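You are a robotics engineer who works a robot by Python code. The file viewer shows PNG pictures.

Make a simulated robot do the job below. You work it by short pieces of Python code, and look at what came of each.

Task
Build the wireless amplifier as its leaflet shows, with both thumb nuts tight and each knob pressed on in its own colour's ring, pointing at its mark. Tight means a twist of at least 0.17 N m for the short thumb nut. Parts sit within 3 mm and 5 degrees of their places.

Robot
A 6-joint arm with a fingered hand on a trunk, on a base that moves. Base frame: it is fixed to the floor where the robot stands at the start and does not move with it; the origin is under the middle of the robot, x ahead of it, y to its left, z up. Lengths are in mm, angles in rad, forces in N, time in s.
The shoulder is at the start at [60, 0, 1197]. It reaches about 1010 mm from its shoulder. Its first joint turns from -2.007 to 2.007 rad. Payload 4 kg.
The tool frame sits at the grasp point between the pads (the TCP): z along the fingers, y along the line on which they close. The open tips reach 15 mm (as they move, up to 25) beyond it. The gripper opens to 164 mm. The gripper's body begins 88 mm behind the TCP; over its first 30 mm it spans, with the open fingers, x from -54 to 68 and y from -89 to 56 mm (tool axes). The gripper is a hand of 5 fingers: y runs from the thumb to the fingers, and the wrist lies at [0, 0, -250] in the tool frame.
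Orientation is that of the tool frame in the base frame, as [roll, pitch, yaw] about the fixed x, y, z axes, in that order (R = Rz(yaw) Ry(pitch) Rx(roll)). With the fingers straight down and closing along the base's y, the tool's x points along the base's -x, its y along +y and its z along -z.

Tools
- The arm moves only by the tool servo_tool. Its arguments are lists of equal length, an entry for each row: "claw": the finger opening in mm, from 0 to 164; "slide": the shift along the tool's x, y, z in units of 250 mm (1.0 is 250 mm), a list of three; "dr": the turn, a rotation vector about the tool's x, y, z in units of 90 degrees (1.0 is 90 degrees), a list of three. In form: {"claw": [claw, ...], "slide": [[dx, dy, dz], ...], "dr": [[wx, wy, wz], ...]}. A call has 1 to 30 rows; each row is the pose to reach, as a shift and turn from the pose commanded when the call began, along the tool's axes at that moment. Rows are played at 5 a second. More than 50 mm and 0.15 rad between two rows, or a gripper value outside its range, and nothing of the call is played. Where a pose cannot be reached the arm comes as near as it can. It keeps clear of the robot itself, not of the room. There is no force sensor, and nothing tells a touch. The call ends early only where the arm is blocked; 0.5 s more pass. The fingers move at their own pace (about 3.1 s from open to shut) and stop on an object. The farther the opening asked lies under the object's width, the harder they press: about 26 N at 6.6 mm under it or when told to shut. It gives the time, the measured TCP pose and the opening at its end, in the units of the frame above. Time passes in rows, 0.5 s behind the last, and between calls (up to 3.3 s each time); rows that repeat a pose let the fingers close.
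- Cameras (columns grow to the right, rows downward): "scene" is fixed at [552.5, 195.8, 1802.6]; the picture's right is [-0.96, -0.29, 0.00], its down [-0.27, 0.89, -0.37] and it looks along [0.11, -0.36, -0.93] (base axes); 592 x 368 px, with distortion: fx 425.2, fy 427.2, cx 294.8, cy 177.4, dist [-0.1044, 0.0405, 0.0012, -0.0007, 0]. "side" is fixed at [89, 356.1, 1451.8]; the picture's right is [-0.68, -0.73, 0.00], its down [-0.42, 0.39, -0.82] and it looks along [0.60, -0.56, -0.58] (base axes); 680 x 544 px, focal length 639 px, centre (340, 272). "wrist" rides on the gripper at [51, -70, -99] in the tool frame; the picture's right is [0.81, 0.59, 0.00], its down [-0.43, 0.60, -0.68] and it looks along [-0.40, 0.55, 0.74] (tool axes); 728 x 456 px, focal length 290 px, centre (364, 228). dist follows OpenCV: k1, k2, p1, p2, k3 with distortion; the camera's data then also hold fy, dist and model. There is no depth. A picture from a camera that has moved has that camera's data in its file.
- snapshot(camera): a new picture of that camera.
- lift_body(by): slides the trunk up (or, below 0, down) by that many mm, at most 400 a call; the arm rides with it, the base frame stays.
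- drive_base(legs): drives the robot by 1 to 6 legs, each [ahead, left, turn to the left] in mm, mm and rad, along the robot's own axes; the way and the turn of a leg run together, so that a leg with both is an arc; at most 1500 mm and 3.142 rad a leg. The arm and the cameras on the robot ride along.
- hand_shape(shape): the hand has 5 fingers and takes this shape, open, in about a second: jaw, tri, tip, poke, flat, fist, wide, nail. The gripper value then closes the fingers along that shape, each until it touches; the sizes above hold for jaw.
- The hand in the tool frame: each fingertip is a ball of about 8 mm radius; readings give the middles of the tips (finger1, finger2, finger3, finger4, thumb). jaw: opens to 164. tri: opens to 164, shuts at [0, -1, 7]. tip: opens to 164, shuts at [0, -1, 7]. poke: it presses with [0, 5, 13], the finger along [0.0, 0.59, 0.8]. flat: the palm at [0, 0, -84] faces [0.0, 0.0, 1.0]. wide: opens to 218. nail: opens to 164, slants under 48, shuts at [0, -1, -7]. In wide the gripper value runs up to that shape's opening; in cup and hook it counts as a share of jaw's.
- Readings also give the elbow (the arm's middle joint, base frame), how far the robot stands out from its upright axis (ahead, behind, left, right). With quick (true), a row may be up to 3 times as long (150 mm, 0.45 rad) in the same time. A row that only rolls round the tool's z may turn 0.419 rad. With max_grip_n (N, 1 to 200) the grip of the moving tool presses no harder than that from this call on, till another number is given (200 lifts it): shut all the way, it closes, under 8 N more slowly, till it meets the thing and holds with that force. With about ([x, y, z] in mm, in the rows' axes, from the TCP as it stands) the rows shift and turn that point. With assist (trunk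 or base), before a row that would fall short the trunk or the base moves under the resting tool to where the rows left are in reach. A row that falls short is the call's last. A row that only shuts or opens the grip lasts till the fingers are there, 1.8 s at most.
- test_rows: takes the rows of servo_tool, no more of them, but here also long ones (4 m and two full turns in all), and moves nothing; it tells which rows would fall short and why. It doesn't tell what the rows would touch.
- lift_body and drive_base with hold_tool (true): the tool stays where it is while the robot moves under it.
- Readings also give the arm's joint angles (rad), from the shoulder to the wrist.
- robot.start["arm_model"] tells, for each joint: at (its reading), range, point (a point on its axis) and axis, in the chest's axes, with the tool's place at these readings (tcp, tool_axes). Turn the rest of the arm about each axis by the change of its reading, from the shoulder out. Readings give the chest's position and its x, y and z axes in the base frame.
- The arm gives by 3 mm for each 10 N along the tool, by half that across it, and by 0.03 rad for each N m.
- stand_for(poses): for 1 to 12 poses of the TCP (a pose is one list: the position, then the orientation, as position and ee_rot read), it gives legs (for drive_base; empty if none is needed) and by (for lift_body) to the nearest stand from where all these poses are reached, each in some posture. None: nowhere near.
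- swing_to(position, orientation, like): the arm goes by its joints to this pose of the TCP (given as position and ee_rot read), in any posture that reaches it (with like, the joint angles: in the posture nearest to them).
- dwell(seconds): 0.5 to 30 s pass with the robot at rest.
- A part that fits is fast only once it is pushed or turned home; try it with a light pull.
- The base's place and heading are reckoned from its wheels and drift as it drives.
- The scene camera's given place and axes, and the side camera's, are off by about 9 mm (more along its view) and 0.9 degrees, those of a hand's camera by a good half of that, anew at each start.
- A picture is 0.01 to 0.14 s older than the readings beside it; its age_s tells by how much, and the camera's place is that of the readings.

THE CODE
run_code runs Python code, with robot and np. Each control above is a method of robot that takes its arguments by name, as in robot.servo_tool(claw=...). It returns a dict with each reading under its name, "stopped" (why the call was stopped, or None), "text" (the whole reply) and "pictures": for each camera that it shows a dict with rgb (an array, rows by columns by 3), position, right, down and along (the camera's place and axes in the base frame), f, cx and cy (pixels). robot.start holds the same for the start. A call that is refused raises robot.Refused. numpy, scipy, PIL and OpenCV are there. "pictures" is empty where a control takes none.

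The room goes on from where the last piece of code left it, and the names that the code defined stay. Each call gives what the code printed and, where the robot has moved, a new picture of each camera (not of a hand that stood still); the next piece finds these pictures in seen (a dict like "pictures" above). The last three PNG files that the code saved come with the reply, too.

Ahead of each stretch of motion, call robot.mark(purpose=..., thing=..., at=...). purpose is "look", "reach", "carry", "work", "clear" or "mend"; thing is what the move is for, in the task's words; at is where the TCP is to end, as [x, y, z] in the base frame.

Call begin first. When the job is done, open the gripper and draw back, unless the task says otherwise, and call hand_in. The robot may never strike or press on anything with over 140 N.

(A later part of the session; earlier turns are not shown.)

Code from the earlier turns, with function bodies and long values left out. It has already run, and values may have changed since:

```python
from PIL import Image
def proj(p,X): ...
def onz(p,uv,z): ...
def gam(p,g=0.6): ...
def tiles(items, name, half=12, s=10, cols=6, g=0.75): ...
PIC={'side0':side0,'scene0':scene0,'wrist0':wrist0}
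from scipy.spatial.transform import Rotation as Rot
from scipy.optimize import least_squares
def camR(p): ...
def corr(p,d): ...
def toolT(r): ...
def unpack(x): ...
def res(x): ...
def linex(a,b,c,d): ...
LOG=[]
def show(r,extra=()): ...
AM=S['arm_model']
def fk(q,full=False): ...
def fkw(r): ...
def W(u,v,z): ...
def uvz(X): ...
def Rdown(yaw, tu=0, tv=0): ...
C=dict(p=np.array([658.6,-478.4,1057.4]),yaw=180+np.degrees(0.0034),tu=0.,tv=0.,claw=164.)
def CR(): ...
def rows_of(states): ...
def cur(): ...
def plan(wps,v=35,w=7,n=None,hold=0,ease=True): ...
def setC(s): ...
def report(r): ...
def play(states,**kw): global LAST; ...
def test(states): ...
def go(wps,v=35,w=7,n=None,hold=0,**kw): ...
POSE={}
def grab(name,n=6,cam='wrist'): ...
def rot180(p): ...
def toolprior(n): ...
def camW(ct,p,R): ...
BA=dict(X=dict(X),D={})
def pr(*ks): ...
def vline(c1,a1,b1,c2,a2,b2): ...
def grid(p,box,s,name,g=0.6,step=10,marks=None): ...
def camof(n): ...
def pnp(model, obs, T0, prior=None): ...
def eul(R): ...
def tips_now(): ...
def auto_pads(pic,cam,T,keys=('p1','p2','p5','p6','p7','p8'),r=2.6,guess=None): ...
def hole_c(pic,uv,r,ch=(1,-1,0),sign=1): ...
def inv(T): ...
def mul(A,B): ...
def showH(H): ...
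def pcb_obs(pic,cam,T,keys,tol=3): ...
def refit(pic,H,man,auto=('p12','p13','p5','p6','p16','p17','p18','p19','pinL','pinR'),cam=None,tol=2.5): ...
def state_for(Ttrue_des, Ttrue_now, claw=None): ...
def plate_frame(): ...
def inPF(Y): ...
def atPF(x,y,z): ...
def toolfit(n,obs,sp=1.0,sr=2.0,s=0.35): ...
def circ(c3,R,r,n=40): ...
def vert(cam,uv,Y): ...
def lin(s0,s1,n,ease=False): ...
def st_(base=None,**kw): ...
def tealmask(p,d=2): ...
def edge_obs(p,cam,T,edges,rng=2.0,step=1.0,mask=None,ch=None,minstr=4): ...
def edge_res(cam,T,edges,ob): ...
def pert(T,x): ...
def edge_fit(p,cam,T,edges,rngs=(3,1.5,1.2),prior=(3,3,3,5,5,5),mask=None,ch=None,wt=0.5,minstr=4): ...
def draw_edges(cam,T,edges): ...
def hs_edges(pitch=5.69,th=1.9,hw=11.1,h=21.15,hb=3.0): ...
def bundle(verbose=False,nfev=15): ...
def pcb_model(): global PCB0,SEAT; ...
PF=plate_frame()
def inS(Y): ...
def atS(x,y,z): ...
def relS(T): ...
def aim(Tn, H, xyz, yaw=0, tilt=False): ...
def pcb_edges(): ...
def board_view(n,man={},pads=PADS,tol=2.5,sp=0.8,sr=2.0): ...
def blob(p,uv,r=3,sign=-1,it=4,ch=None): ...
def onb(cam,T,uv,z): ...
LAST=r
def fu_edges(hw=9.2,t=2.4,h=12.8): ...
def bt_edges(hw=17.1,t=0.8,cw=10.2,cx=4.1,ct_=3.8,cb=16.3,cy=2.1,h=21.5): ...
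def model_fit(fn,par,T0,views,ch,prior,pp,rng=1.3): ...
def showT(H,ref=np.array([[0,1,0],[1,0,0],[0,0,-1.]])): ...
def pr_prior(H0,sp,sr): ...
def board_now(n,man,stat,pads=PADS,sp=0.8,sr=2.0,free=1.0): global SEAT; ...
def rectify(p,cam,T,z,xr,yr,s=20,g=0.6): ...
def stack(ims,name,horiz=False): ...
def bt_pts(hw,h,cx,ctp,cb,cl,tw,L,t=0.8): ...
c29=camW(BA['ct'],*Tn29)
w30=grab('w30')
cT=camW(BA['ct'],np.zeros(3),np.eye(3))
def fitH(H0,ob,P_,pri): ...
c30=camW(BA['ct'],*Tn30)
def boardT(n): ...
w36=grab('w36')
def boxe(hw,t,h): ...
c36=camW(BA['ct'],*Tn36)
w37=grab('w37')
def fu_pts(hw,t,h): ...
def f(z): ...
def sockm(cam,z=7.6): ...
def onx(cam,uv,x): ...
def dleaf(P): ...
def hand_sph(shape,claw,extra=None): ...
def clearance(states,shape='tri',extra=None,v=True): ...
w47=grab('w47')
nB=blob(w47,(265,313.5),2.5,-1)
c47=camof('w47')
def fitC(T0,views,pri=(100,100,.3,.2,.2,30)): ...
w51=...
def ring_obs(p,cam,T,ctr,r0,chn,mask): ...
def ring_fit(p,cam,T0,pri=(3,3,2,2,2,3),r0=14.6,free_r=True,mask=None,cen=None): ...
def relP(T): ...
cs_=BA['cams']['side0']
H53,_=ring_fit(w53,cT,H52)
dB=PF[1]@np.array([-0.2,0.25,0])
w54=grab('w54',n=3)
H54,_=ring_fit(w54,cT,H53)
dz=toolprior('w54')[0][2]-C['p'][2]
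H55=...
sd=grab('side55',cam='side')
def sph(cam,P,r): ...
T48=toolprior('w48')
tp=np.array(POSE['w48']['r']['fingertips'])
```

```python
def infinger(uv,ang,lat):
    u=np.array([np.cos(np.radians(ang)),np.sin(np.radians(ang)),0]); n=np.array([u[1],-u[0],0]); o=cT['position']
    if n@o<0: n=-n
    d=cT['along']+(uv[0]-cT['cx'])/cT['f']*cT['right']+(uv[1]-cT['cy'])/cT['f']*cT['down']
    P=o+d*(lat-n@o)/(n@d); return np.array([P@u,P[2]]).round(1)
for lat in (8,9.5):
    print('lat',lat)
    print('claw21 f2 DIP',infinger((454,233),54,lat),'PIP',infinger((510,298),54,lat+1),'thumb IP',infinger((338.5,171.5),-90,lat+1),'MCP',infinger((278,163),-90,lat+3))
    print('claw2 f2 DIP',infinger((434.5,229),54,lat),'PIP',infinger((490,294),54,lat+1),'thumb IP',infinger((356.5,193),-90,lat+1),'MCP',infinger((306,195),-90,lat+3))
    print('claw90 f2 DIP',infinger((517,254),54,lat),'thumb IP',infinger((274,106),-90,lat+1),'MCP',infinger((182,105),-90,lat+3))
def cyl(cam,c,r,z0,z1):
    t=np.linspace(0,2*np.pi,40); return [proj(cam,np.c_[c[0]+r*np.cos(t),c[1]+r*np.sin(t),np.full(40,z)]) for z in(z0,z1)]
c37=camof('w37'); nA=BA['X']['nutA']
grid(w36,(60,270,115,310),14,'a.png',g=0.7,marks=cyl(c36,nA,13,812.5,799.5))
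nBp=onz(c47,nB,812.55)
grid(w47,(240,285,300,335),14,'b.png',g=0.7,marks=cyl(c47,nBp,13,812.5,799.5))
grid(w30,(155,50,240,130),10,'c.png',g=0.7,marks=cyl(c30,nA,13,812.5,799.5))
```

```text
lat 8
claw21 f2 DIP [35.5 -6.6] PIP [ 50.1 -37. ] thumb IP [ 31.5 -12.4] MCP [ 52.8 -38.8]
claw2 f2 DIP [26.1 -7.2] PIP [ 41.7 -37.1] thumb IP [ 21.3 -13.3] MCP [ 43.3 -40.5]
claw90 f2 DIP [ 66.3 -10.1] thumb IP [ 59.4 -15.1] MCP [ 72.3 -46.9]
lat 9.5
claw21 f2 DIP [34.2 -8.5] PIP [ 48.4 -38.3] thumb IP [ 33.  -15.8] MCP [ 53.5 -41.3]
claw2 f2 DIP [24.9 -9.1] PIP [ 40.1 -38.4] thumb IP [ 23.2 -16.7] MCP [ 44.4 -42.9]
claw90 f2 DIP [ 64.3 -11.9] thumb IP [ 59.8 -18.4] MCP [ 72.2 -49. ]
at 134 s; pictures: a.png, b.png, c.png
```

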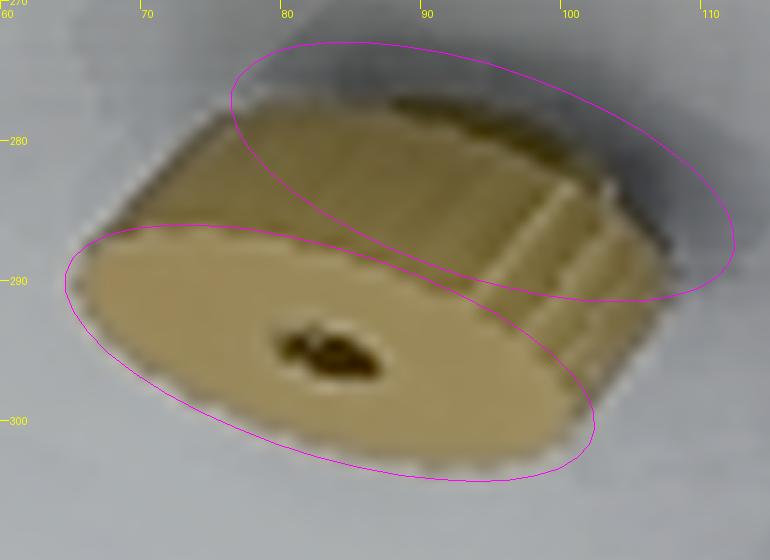

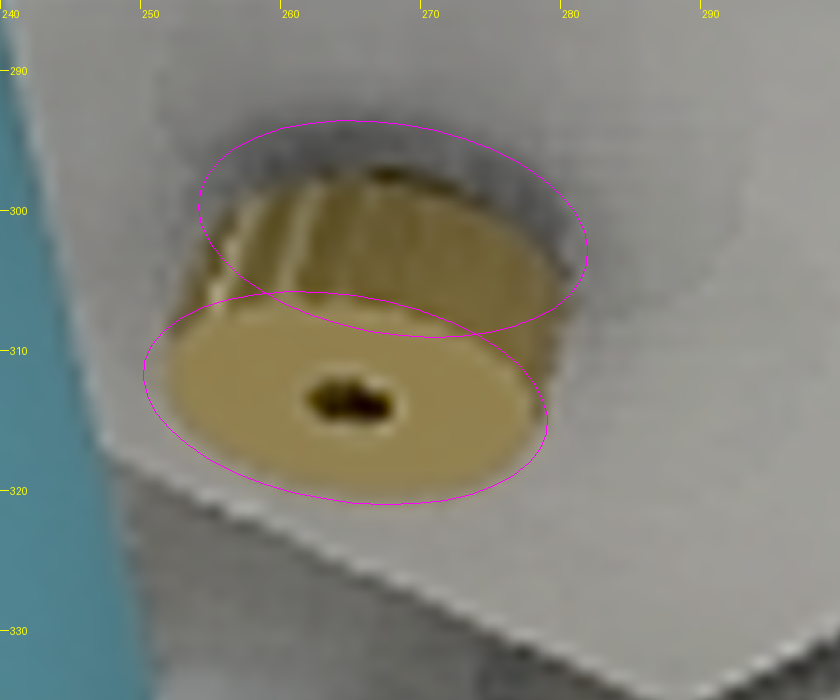

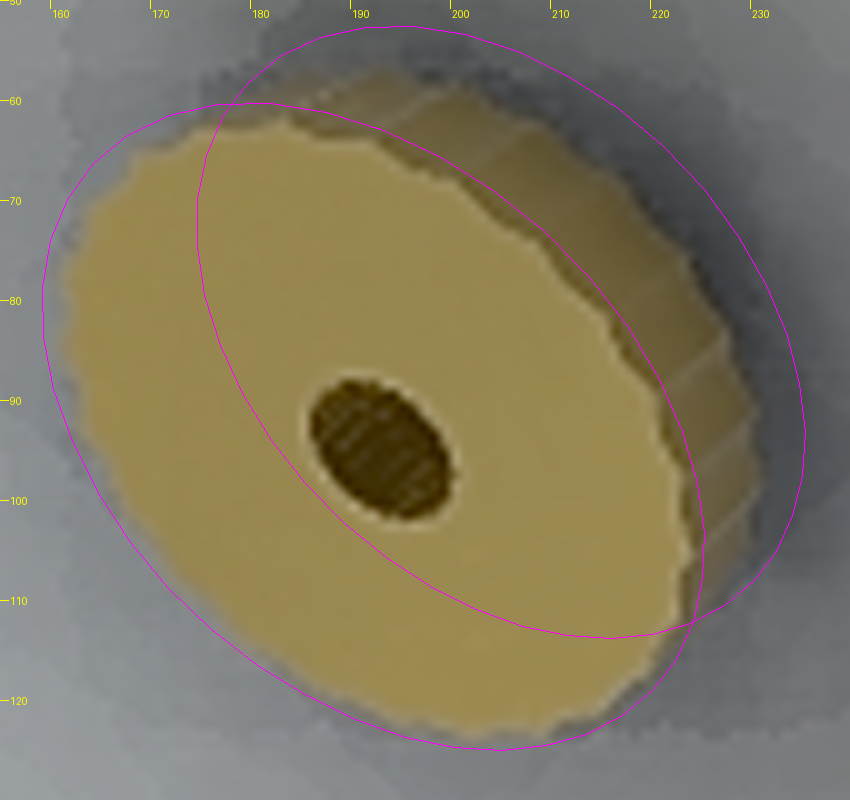

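```python
for uv in [(105,2),(2,186)]: print('edge',uvz(onz(c29,uv,799.5)))
print('nutA plate',inPF(BA['X']['nutA']))
def ik(p,R,chest,q0):
    Cx=np.array(LAST['chest axes']).T
    def f(x):
        q=[x[0],x[1],0,x[2],x[3],x[4],x[5]]; a,b=fk(q)
        return np.r_[chest+Cx@a-p,Rot.from_matrix(Cx@b@R.T).as_rotvec()*300,0.3*x[3]]
    return least_squares(f,q0).x
ch=np.array([261.8,-194.4,0])
for zs in (1236,1275,1295,1310,1330):
    out=[]
    for nm,P in (('A830',W(532.5,-336,830)),('A817',W(516,-336,817)),('A868',W(520,-336,868)),('F875',W(600,-370,875)),('F861',W(600,-370,861)),('N861',W(598,-193,861)),('bl820',W(514,-213,820)),('bl868',W(518,-213,868)),('s1',W(586,-238,868))):
        q=ik(P,Rdown(98),ch+[0,0,zs],[0,.6,2.4,0,.1,0]); out.append('%s q4 %.2f q6 %.2f'%(nm,q[2],q[4]))
    print(zs,' | '.join(out))
grid(w36,(115,190,185,250),12,'a.png',g=0.7); grid(w37,(85,215,165,280),11,'b.png',g=0.7); grid(w37,(380,278,430,330),14,'c.png',g=0.7)
```

```text
edge [ 491.11 -338.68  799.5 ]
edge [ 492.19 -478.05  799.5 ]
nutA plate [-67.26 -53.66   2.91]
1236 A830 q4 2.54 q6 -0.07 | A817 q4 2.55 q6 -0.14 | A868 q4 2.62 q6 0.00 | F875 q4 2.39 q6 0.19 | F861 q4 2.37 q6 0.16 | N861 q4 2.45 q6 0.11 | bl820 q4 2.61 q6 -0.19 | bl868 q4 2.67 q6 -0.05 | s1 q4 2.50 q6 0.10
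1275 A830 q4 2.47 q6 -0.16 | A817 q4 2.48 q6 -0.22 | A868 q4 2.56 q6 -0.10 | F875 q4 2.34 q6 0.11 | F861 q4 2.33 q6 0.08 | N861 q4 2.40 q6 0.02 | bl820 q4 2.54 q6 -0.28 | bl868 q4 2.61 q6 -0.16 | s1 q4 2.45 q6 0.00
1295 A830 q4 2.43 q6 -0.19 | A817 q4 2.44 q6 -0.25 | A868 q4 2.53 q6 -0.15 | F875 q4 2.32 q6 0.07 | F861 q4 2.30 q6 0.04 | N861 q4 2.37 q6 -0.02 | bl820 q4 2.50 q6 -0.31 | bl868 q4 2.58 q6 -0.21 | s1 q4 2.42 q6 -0.04
1310 A830 q4 2.41 q6 -0.22 | A817 q4 2.41 q6 -0.28 | A868 q4 2.50 q6 -0.18 | F875 q4 2.30 q6 0.04 | F861 q4 2.28 q6 0.02 | N861 q4 2.34 q6 -0.04 | bl820 q4 2.46 q6 -0.33 | bl868 q4 2.55 q6 -0.24 | s1 q4 2.39 q6 -0.07
1330 A830 q4 2.37 q6 -0.24 | A817 q4 2.37 q6 -0.30 | A868 q4 2.47 q6 -0.22 | F875 q4 2.27 q6 0.01 | F861 q4 2.24 q6 -0.01 | N861 q4 2.31 q6 -0.08 | bl820 q4 2.42 q6 -0.36 | bl868 q4 2.51 q6 -0.28 | s1 q4 2.36 q6 -0.10
at 134 s; pictures: a.png, b.png, c.png
```

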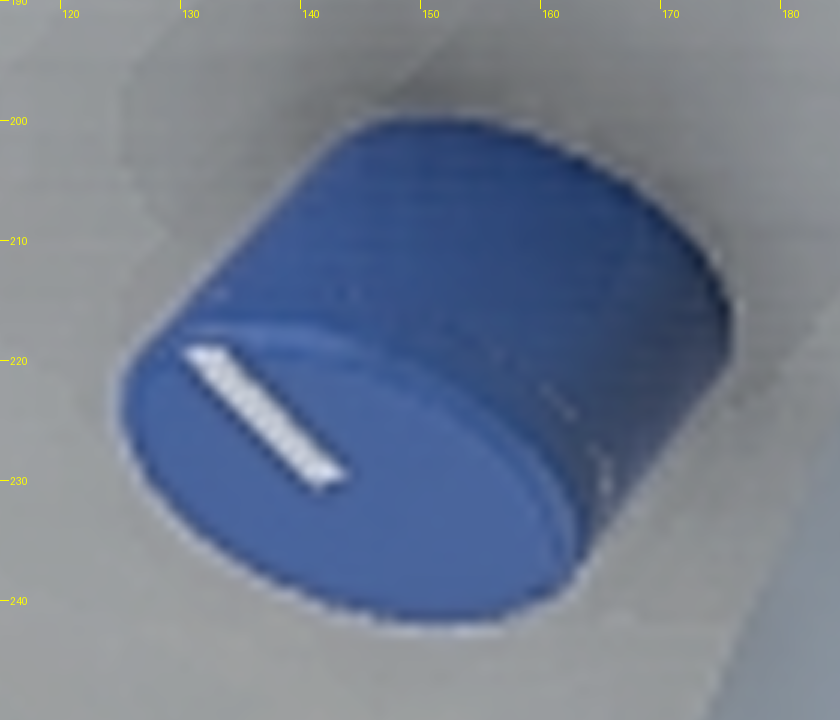

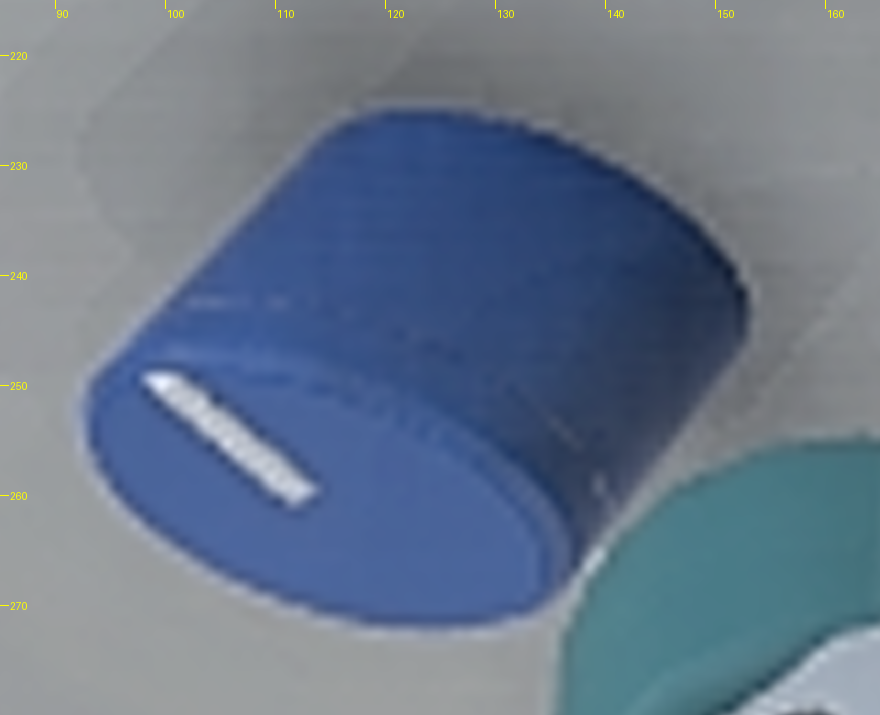

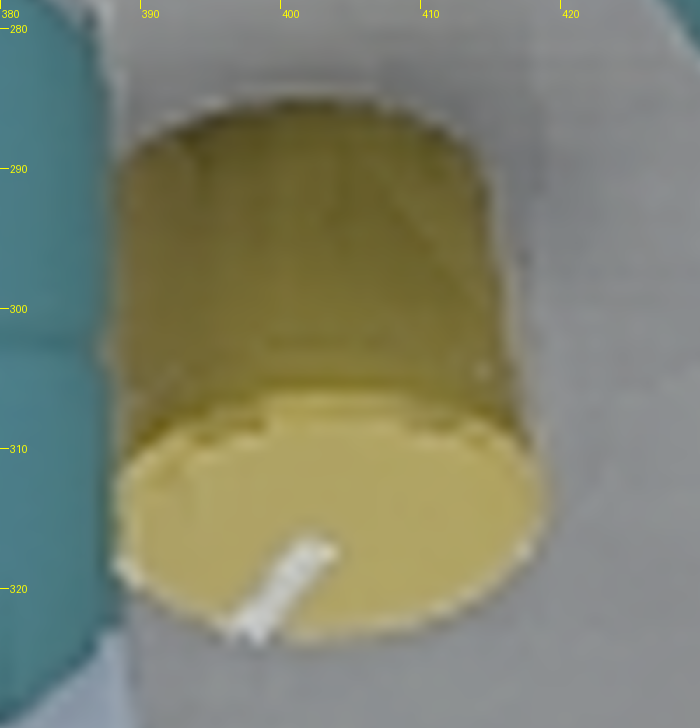

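```python
COVS=mul(toolprior('w55'),H55)
robot.mark(purpose='clear',thing='cover',at=(C['p']+[0,0,56]).tolist())
play([st_(d=[0,0,2],claw=66),st_(d=[0,0,2.5],claw=80),st_(d=[0,0,3],claw=92),st_(d=[0,0,9],claw=100,tu=0,tv=0)])
r=robot.lift_body(by=48); LAST=r; C['p']=C['p']+[0,0,48]; report(r)
r=robot.hand_shape(shape='jaw'); LAST=r; C['claw']=164; report(r)
w56=grab('w56'); Image.fromarray(gam(w56,0.7)).resize((1456,912),Image.BICUBIC).save('a.png')
```

```text
t136.4 stop=None cmd uvz [ 600.58 -282.86  844.69] yaw 98.0 read-cmd [0.35 1.79 0.31] [ 0.5  3.7 -0.6] fk-cmd [0.44 2.2  0.73] [ 0.3  3.9 -1.5] w 99.2
   q [0.005, 0.644, 0.0, 2.419, 0.016, 0.082, -0.155] chest [262.6, -193.9, 1236.5] tips [[112.8, -36.7, -10.5], [34.2, 47.0, 7.1], [-33.9, 47.1, 6.6], [-113.0, -36.8, -11.5], [0.8, -58.8, 5.9]]
t137.6 stop=None cmd uvz [ 600.58 -282.86  892.69] yaw 98.0 read-cmd [-1.11  0.79 -1.09] [-1.5  3.4  1.4] fk-cmd [-1.45  1.44  0.35] [-0.2  5.   1.5] w 99.3
   q [0.005, 0.641, 0.0, 2.423, 0.01, 0.082, -0.152] chest [262.3, -194.8, 1283.5] tips [[112.8, -36.7, -10.5], [34.2, 47.0, 7.1], [-33.9, 47.1, 6.6], [-113.0, -36.8, -11.5], [0.8, -58.8, 5.9]]
t138.5 stop=None cmd uvz [ 600.58 -282.86  892.69] yaw 98.0 read-cmd [-1.3   0.81 -0.89] [-1.5  3.4  1.4] fk-cmd [-1.51  1.48  0.39] [-0.1  4.9  1.5] w 158.7
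   q [0.005, 0.641, 0.0, 2.423, 0.01, 0.082, -0.152] chest [262.2, -194.8, 1283.5] tips [[87.4, -28.3, 6.1], [52.9, 72.1, 7.2], [-52.4, 72.2, 7.1], [-86.2, -27.7, 5.9], [-0.6, -88.0, 7.0]]
at 138 s; pictures: scene, wrist, side, a.png
```

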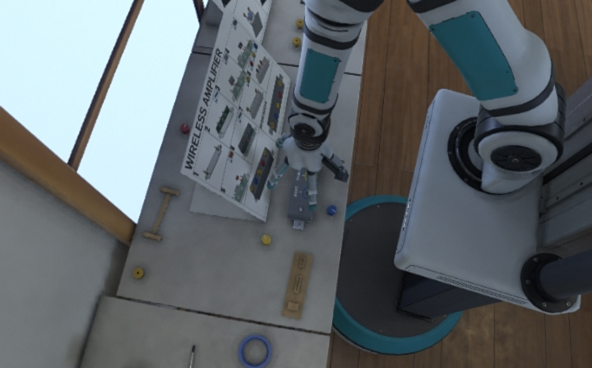

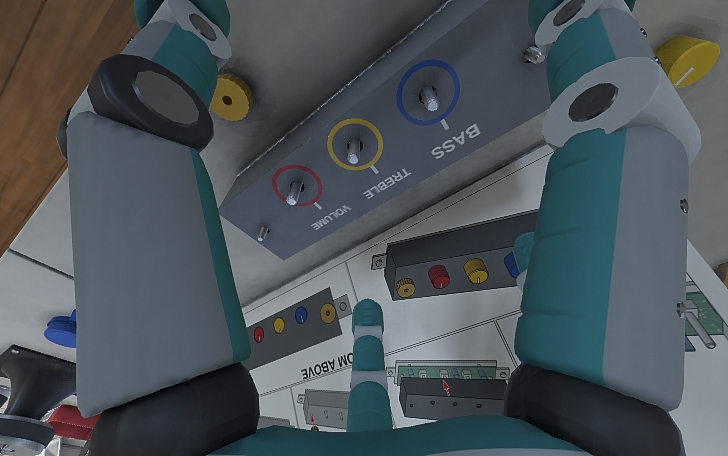

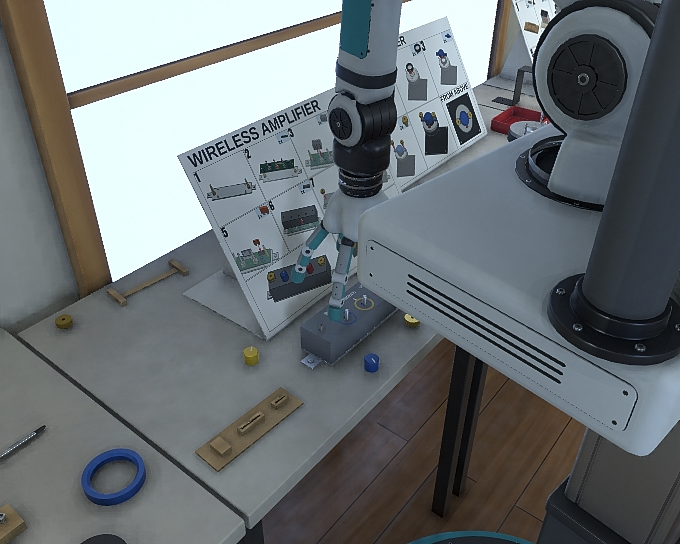

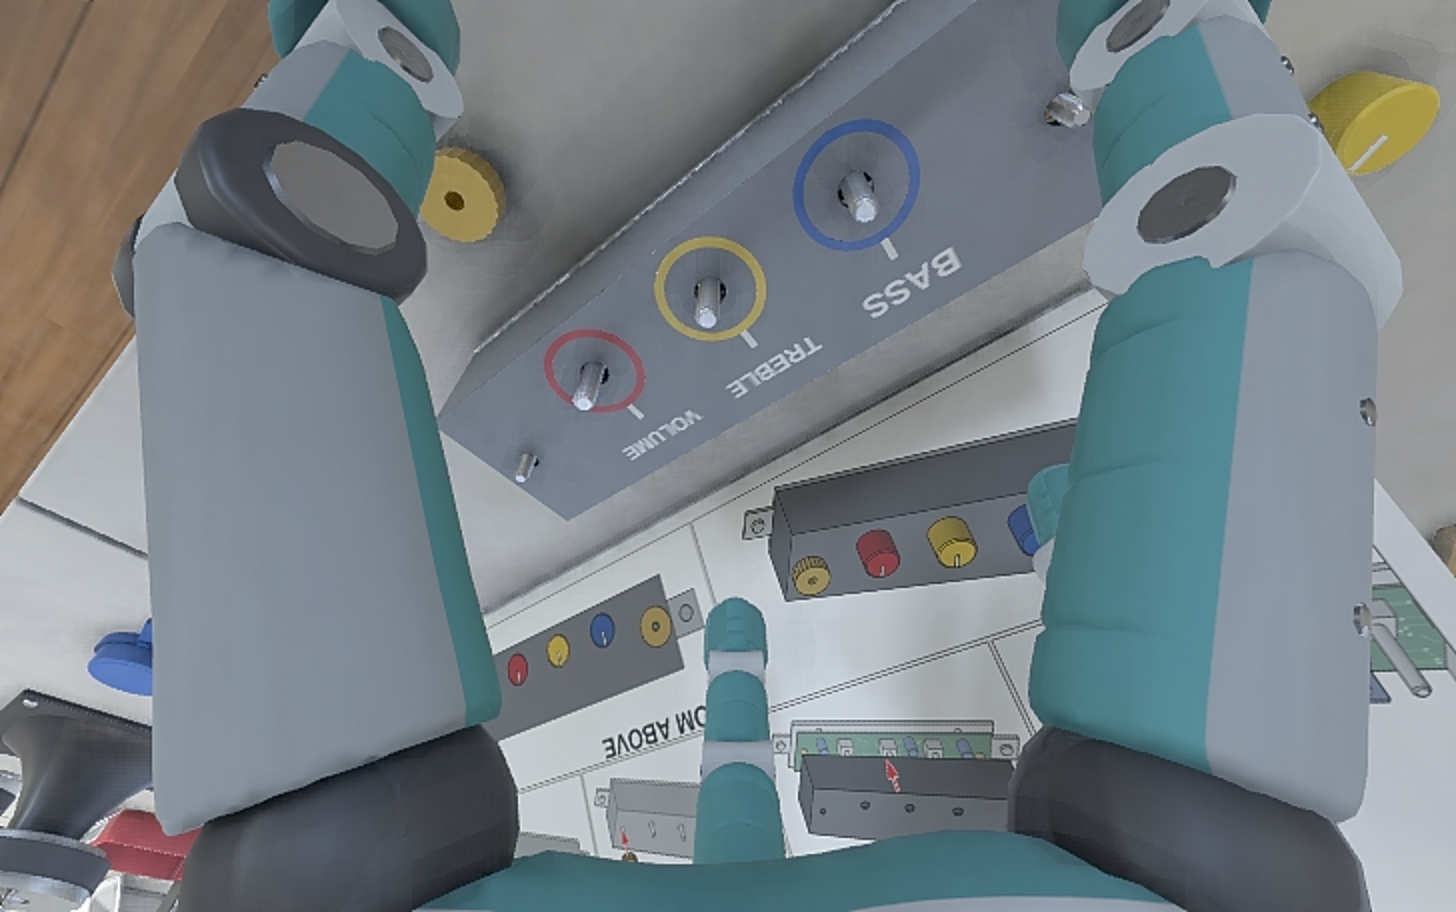

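```python
c56=camof('w56')
H56,_=ring_fit(w56,cT,mul(inv(toolprior('w56')),COVS),r0=13.737,free_r=False); showT(H56)
print(relP(mul(toolprior('w56'),H56)))
grid(w56,(250,215,280,250),16,'a.png',g=0.7,step=5); grid(w56,(278,175,312,210),16,'b.png',g=0.7,step=5); grid(w56,(515,38,550,73),16,'c.png',g=0.7,step=5)
stack([Image.open('a.png'),Image.open('b.png'),Image.open('c.png')],'a.png',True)
grid(w56,(338,133,372,168),16,'b.png',g=0.7,step=5); grid(w56,(413,80,447,115),16,'c.png',g=0.7,step=5)
stack([Image.open('b.png'),Image.open('c.png')],'b.png',True)
sd=grab('side56',cam='side'); grid(sd,(290,270,430,380),8,'c.png',g=0.7)
stat={k:blob(w56,proj(c56,BA['X'][k]),r,-1) for k,r in (('nutA',6),('lfA',2.5),('lfB',2.5))}; print(stat,[proj(c56,BA['X'][k]) for k in stat])
```

```text
{'cov_b': 45, 'cov_y': 45, 'cov_r': 42} rms mm 0.04223406252889811 r 13.736990838672757 +- [0.02 0.02 0.05 0.06 0.12 0.03 0.  ]
in tool [-0.21 -0.27 47.64] [-0.02 -0.25  0.82]
(array([ 0.34, -0.95, 35.34]), array([-0.04,  0.  ,  0.14]))
{'nutA': (227.33, 100.51), 'lfA': (327.88, 312.92), 'lfB': (405.98, 290.52)} [array([228.75,  99.52]), array([328.36, 312.28]), array([406.35, 289.17])]
at 138 s; pictures: a.png, b.png, c.png
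```

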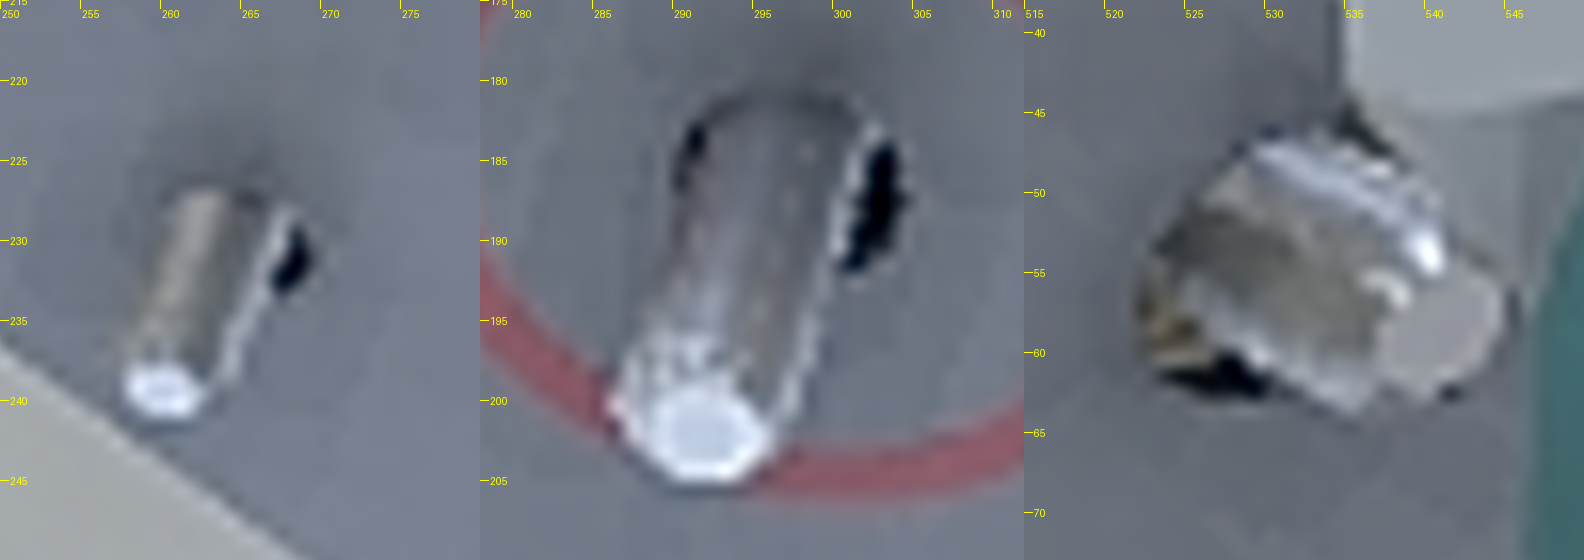

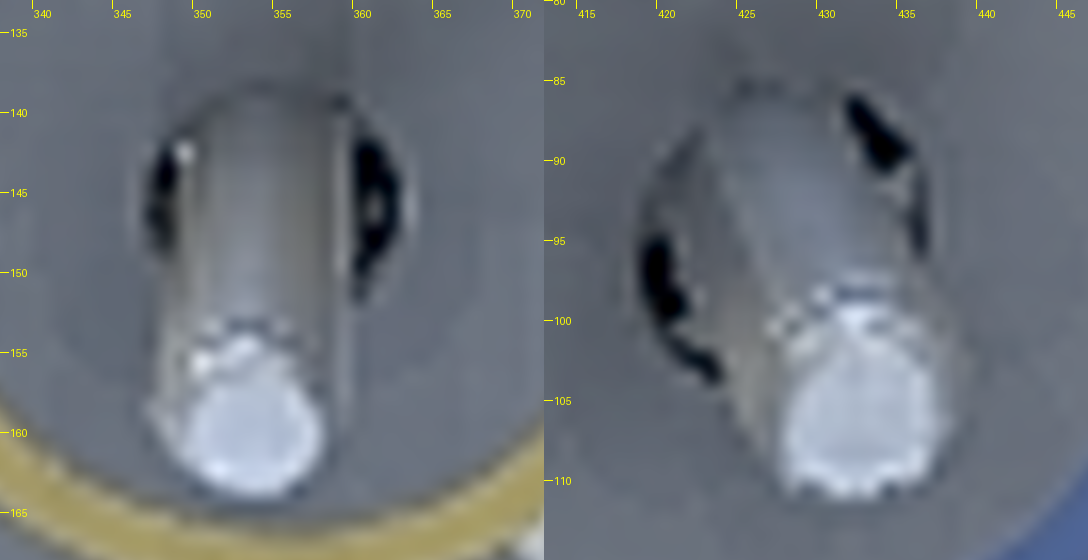

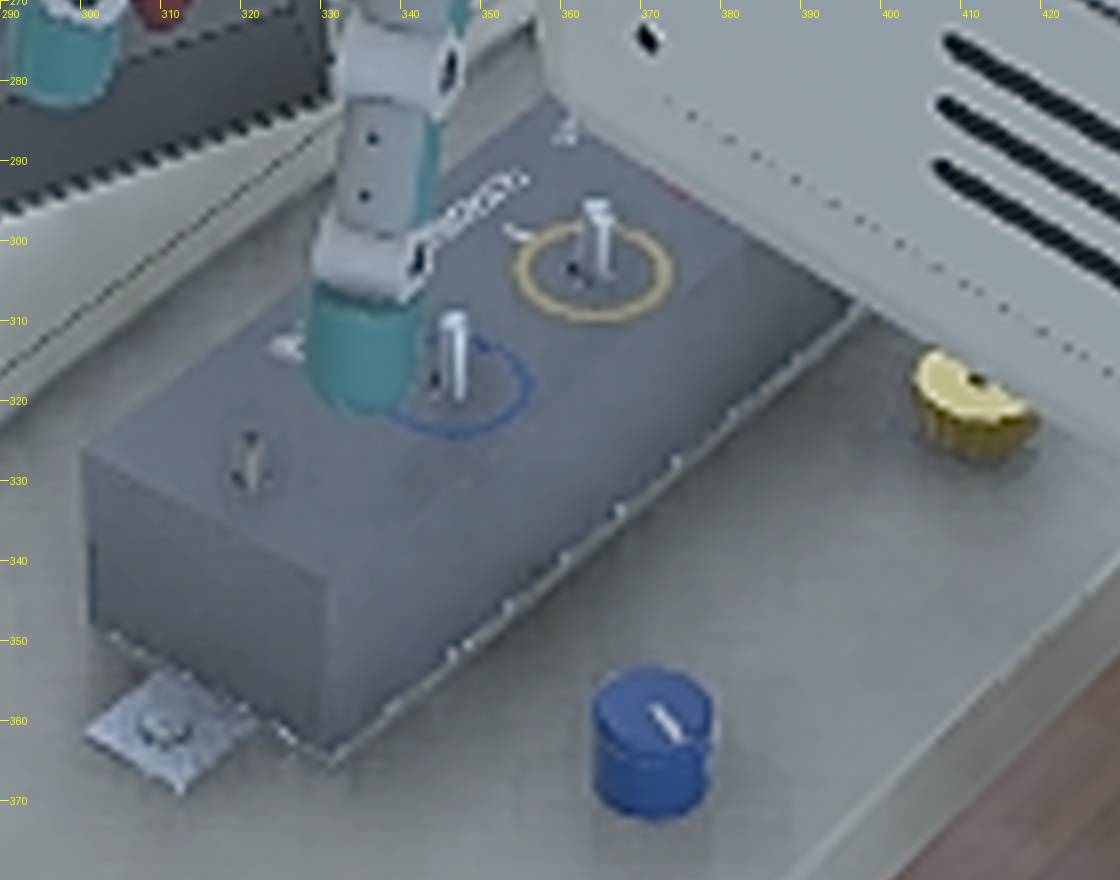

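```python
pk={'postF':(260.3,239.4),'postN':(541.0,58.6),'shaft3':(292.0,202.2),'shaft2':(353.8,160.2),'shaft1':(432.7,106.4)}
st2=dict(stat); st2.update(postF=pk['postF'],postN=pk['postN'])
Tn56=board_now('w56',{k:pk[k] for k in('shaft1','shaft2','shaft3')},st2,pads=[],free=0.7)
Tc=mul(Tn56,H56); print(relP(Tc),uvz(Tc[0]))
c56=camW(BA['ct'],*Tn56)
for k,uv in pk.items():
    for h in ((9.5,10.5) if 'post' in k else (15,16)):
        Y=onz(c56,uv,Tc[0][2]+h); print(k,h,Tc[1].T@(Y-Tc[0]))
```

```text
{'shaft1': (1.3, -0.5), 'shaft2': (-1.0, -0.1), 'shaft3': (-0.5, 1.3), 'nutA': (1.0, -0.6), 'lfA': (0.4, 0.5), 'lfB': (0.1, -1.6), 'postF': (-0.5, -0.1), 'postN': (-0.3, 0.5)}
true-cmd [-0.45  1.2  -0.77] [-0.5  4.6  0.1] board in plate [-0.1  -0.42  0.91] -0.08152642266420296
(array([ 0.51, -0.54, 34.67]), array([-0.01,  0.01,  0.08])) [ 599.64 -281.86  844.28]
postF 9.5 [ -0.66 -87.77   9.48]
postF 10.5 [ -1.15 -86.77  10.48]
postN 9.5 [-0.37 88.55  9.52]
postN 10.5 [-0.86 88.26 10.52]
shaft3 15 [-12.02 -44.58  14.99]
shaft3 16 [-12.44 -43.87  15.99]
shaft2 15 [-12.    -0.32  15.  ]
shaft2 16 [-12.43   0.05  16.  ]
shaft1 15 [-12.06  43.83  15.01]
shaft1 16 [-12.48  43.86  16.01]
at 138 s; pictures: none, as the robot has not moved
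```

```python
COVS=Tc; STUD={'F':np.array([-0.6,-87.9,9.5]),'N':np.array([-0.4,88.5,9.5])}
def atC(x,y,z): return COVS[0]+COVS[1]@np.array([x,y,z],float)
def inC(Y): return COVS[1].T@(Y-COVS[0])
ERR=Tn56[0]-C['p']
nA=BA['X']['nutA'].copy(); pa=nA-ERR; pa[2]=842
rows=plan([dict(p=W(575,-310,891),yaw=165,claw=85),dict(p=W(545,-331,880),yaw=225,claw=14),dict(p=pa+W(1,0,22),yaw=242.7,claw=0),dict(p=pa)],v=14,w=8.3)
print(len(rows),clearance(rows,'jaw'))
r=robot.test_rows(**rows_of(rows)); print(r['text'][:300])
```

```text
(599,-283,892|100|35) (598,-285,892|104|36) (596,-288,892|111|36) (593,-291,892|117|38) (591,-293,892|124|40) (588,-296,892|130|44) (586,-299,892|137|49) (583,-301,891|143|55) (581,-304,891|150|62) (578,-307,891|157|69) (575,-309,891|163|76) (572,-311,890|170|84) (569,-314,890|176|90) (566,-316,889|183|93) (563,-319,888|190|98) (560,-321,887|196|102) (556,-323,886|203|107) (553,-325,884|209|113) (549,-328,882|216|118) (546,-330,880|222|124) (541,-332,877|230|129) (536,-335,871|238|131) (533,-337,864|242|128) (533,-337,854|242|124) (533,-337,846|242|120) (532,-337,842|242|118)
26 35.1012412895261
every row is in reach
fingertips at the last pose, as now bent (base frame): [[560.0, -348.0, 836.0], [486.0, -272.0, 835.0], [534.0, -178.0, 835.0], [638.0, -195.0, 836.0], [653.0, -299.0, 835.0]]
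at 138 s; pictures: scene, wrist, side
```

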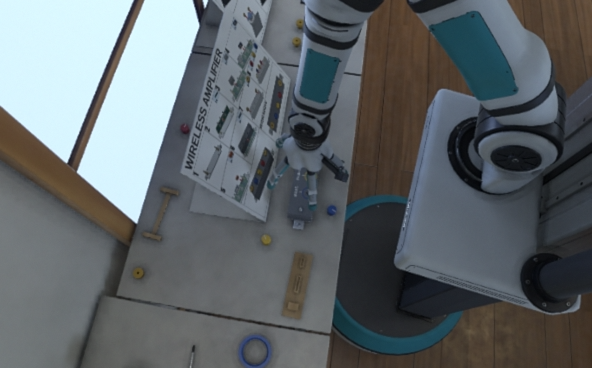

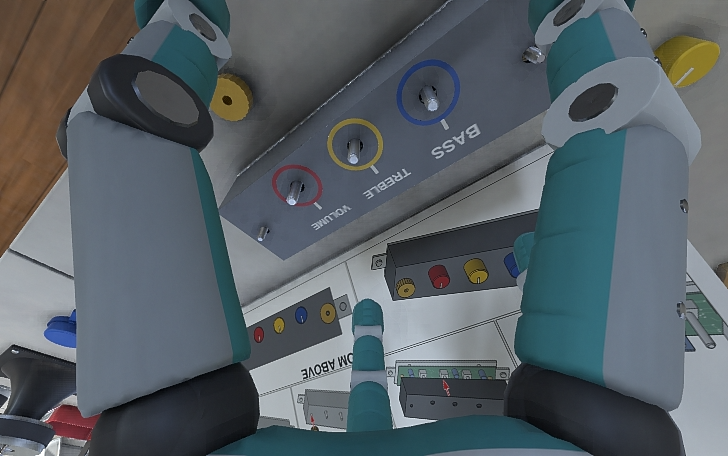

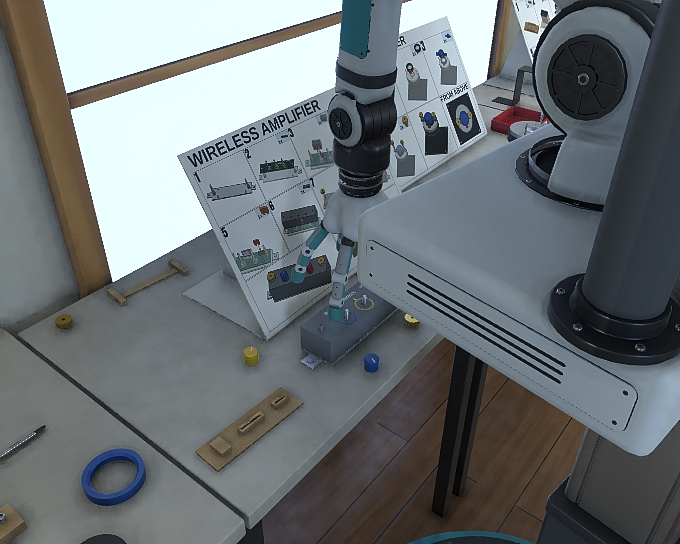

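```python
robot.mark(purpose='reach',thing='thumb nut',at=pa.tolist())
play(rows,max_grip_n=8)
w57=grab('w57'); c57=camof('w57')
Image.fromarray(gam(w57,0.7)).resize((1456,912),Image.BICUBIC).save('a.png')
grid(w57,(320,140,420,240),8,'b.png',g=0.6,marks=cyl(c57,nA,12.1,812.5,803.5))
```

```text
t144.2 stop=None cmd uvz [ 532.97 -337.01  842.  ] yaw 242.7 read-cmd [-0.68  1.56 -0.2 ] [-4.2  2.8 -1.7] fk-cmd [-0.96  1.4   1.71] [-2.3  2.4 -3.7] w 0.1
   q [0.246, 0.808, 0.0, 2.482, 0.014, -0.147, -2.918] chest [262.1, -195.3, 1283.5] tips [[8.7, -3.0, 11.6], [4.9, 7.5, 11.3], [-5.7, 7.3, 10.0], [-9.5, -3.1, 8.6], [0.3, -8.5, 8.1]]
at 144 s; pictures: scene, wrist, side, a.png, b.png
```

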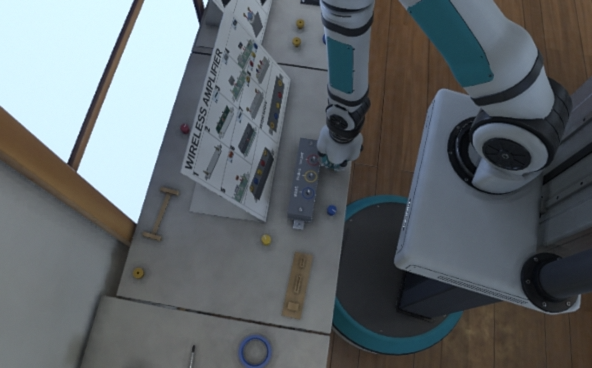

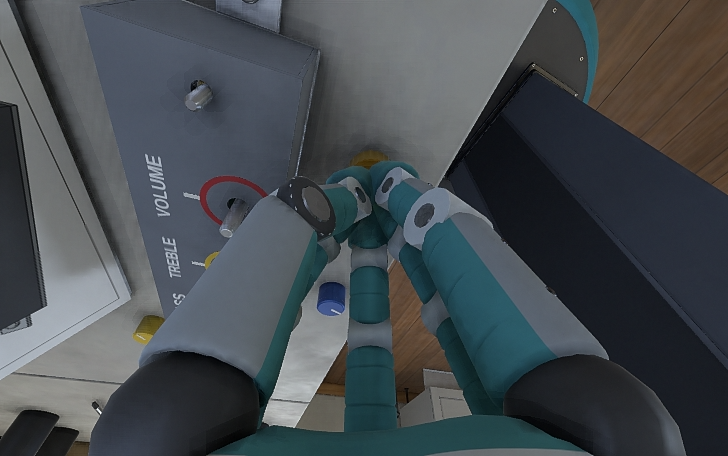

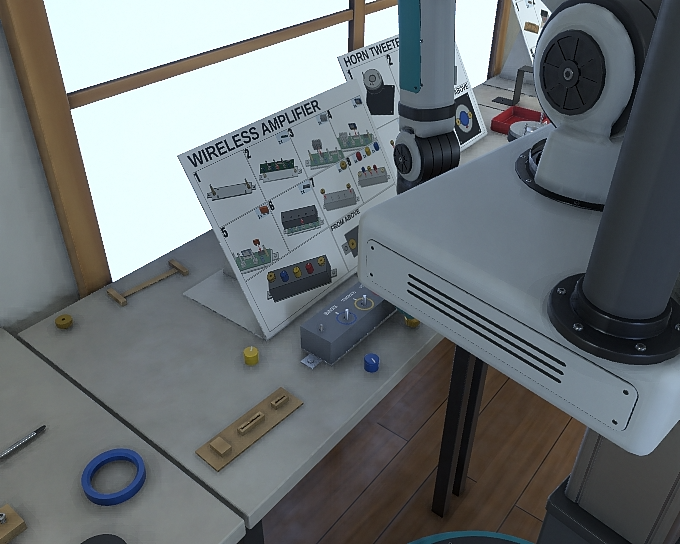

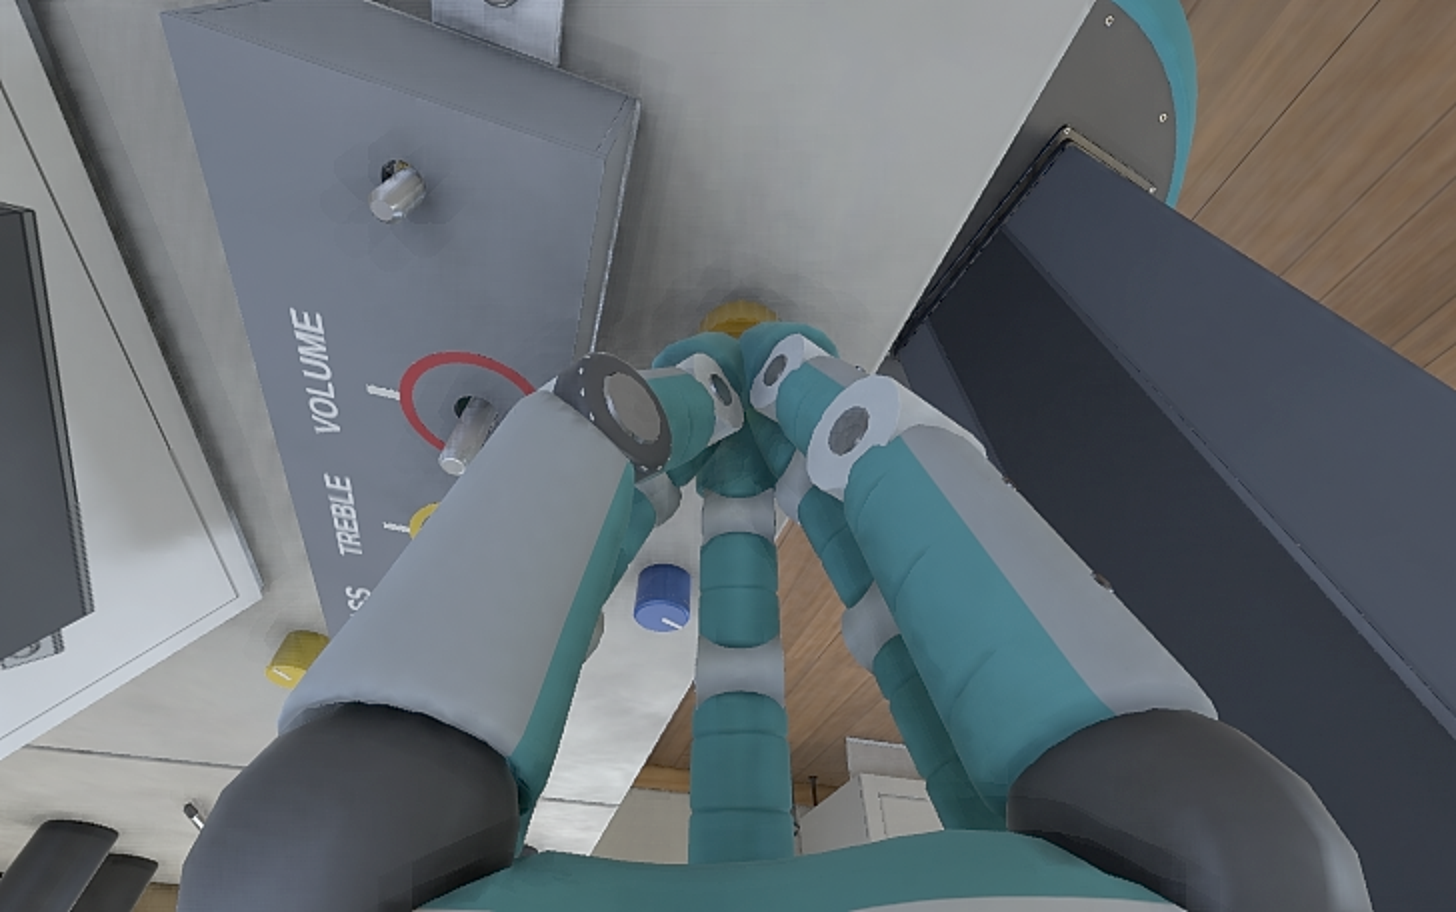

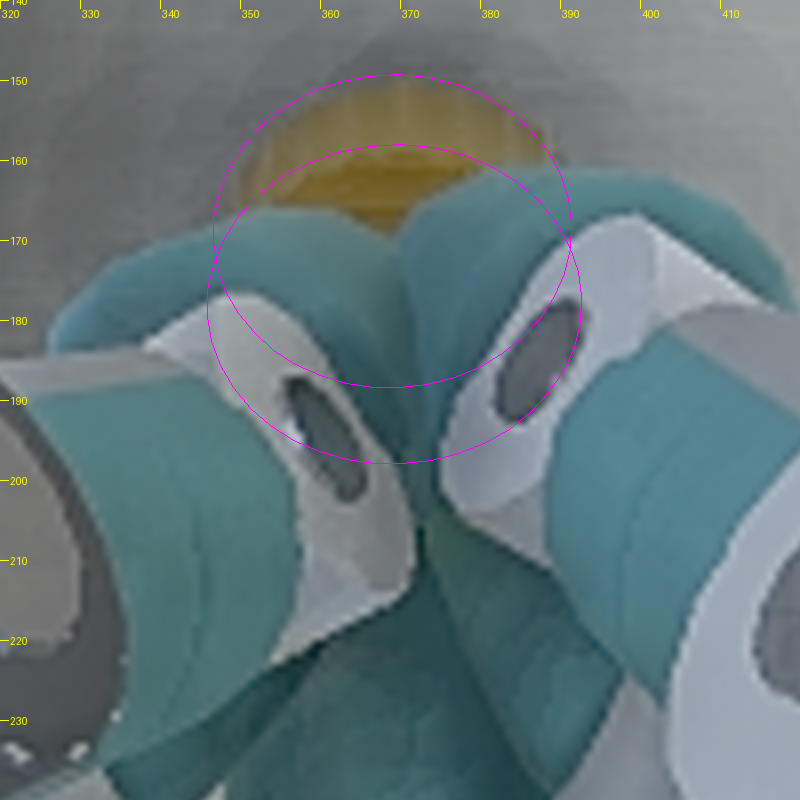

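```python
ERR=toolprior('w57')[0]-C['p']; print(uvz(ERR))
p0=C['p'].copy(); z0=828.2-ERR[2]
def P_(du,z): q=p0+PF[1]@np.array([du,0,0]); q[2]=z; return q
robot.mark(purpose='work',thing='thumb nut',at=P_(-16.5,z0).tolist())
rows=[st_(p=P_(0,838),claw=8),st_(p=P_(0,833),claw=8),st_(p=P_(0,z0+1.2),claw=8),st_(p=P_(0,z0),claw=8),st_(p=P_(-2.5,z0),claw=8),st_(p=P_(-7,z0),claw=8),st_(p=P_(-12,z0),claw=8),st_(p=P_(-16,z0),claw=8),st_(p=P_(-17,z0),claw=8)]
play(rows)
w58=grab('w58')
robot.mark(purpose='reach',thing='thumb nut',at=P_(-16.5,817).tolist())
play([st_(p=P_(-16.7,z0+3),claw=14),st_(p=P_(-16.5,z0+3),claw=26),st_(p=P_(-16.5,z0+1),claw=34)])
w59=grab('w59'); c59=camof('w59')
grid(w58,(320,140,420,240),6,'a.png',g=0.6); grid(w59,(320,140,420,240),6,'b.png',g=0.6)
stack([Image.open('a.png'),Image.open('b.png')],'a.png',True)
```

```text
[-0.32  1.36  0.68]
t146.5 stop=None cmd uvz [ 515.97 -337.21  827.52] yaw 242.7 read-cmd [0.51 0.66 2.28] [-4.7  1.8 -1.7] fk-cmd [0.23 0.48 3.57] [-3.4 -1.5 -1.7] w 8.9
   q [0.274, 0.86, 0.0, 2.494, 0.01, -0.215, -2.944] chest [262.0, -195.3, 1283.6] tips [[11.9, -4.2, 6.9], [6.5, 9.5, 7.9], [-6.8, 10.2, 5.9], [-12.6, -3.7, 8.1], [-0.7, -12.2, 6.4]]
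t147.9 stop=None cmd uvz [ 516.47 -337.21  828.52] yaw 242.7 read-cmd [-1.01  1.3  -0.12] [-4.2  2.8 -1.7] fk-cmd [-1.57  2.23  1.11] [-2.   3.4 -0.7] w 34.0
   q [0.272, 0.864, 0.0, 2.491, 0.01, -0.211, -2.943] chest [261.2, -194.5, 1283.3] tips [[23.3, -6.8, 6.3], [15.2, 19.5, 7.4], [-15.6, 20.6, 6.3], [-23.3, -6.6, 6.4], [-0.1, -25.6, 6.1]]
at 148 s; pictures: scene, wrist, side, b.png, a.png
```

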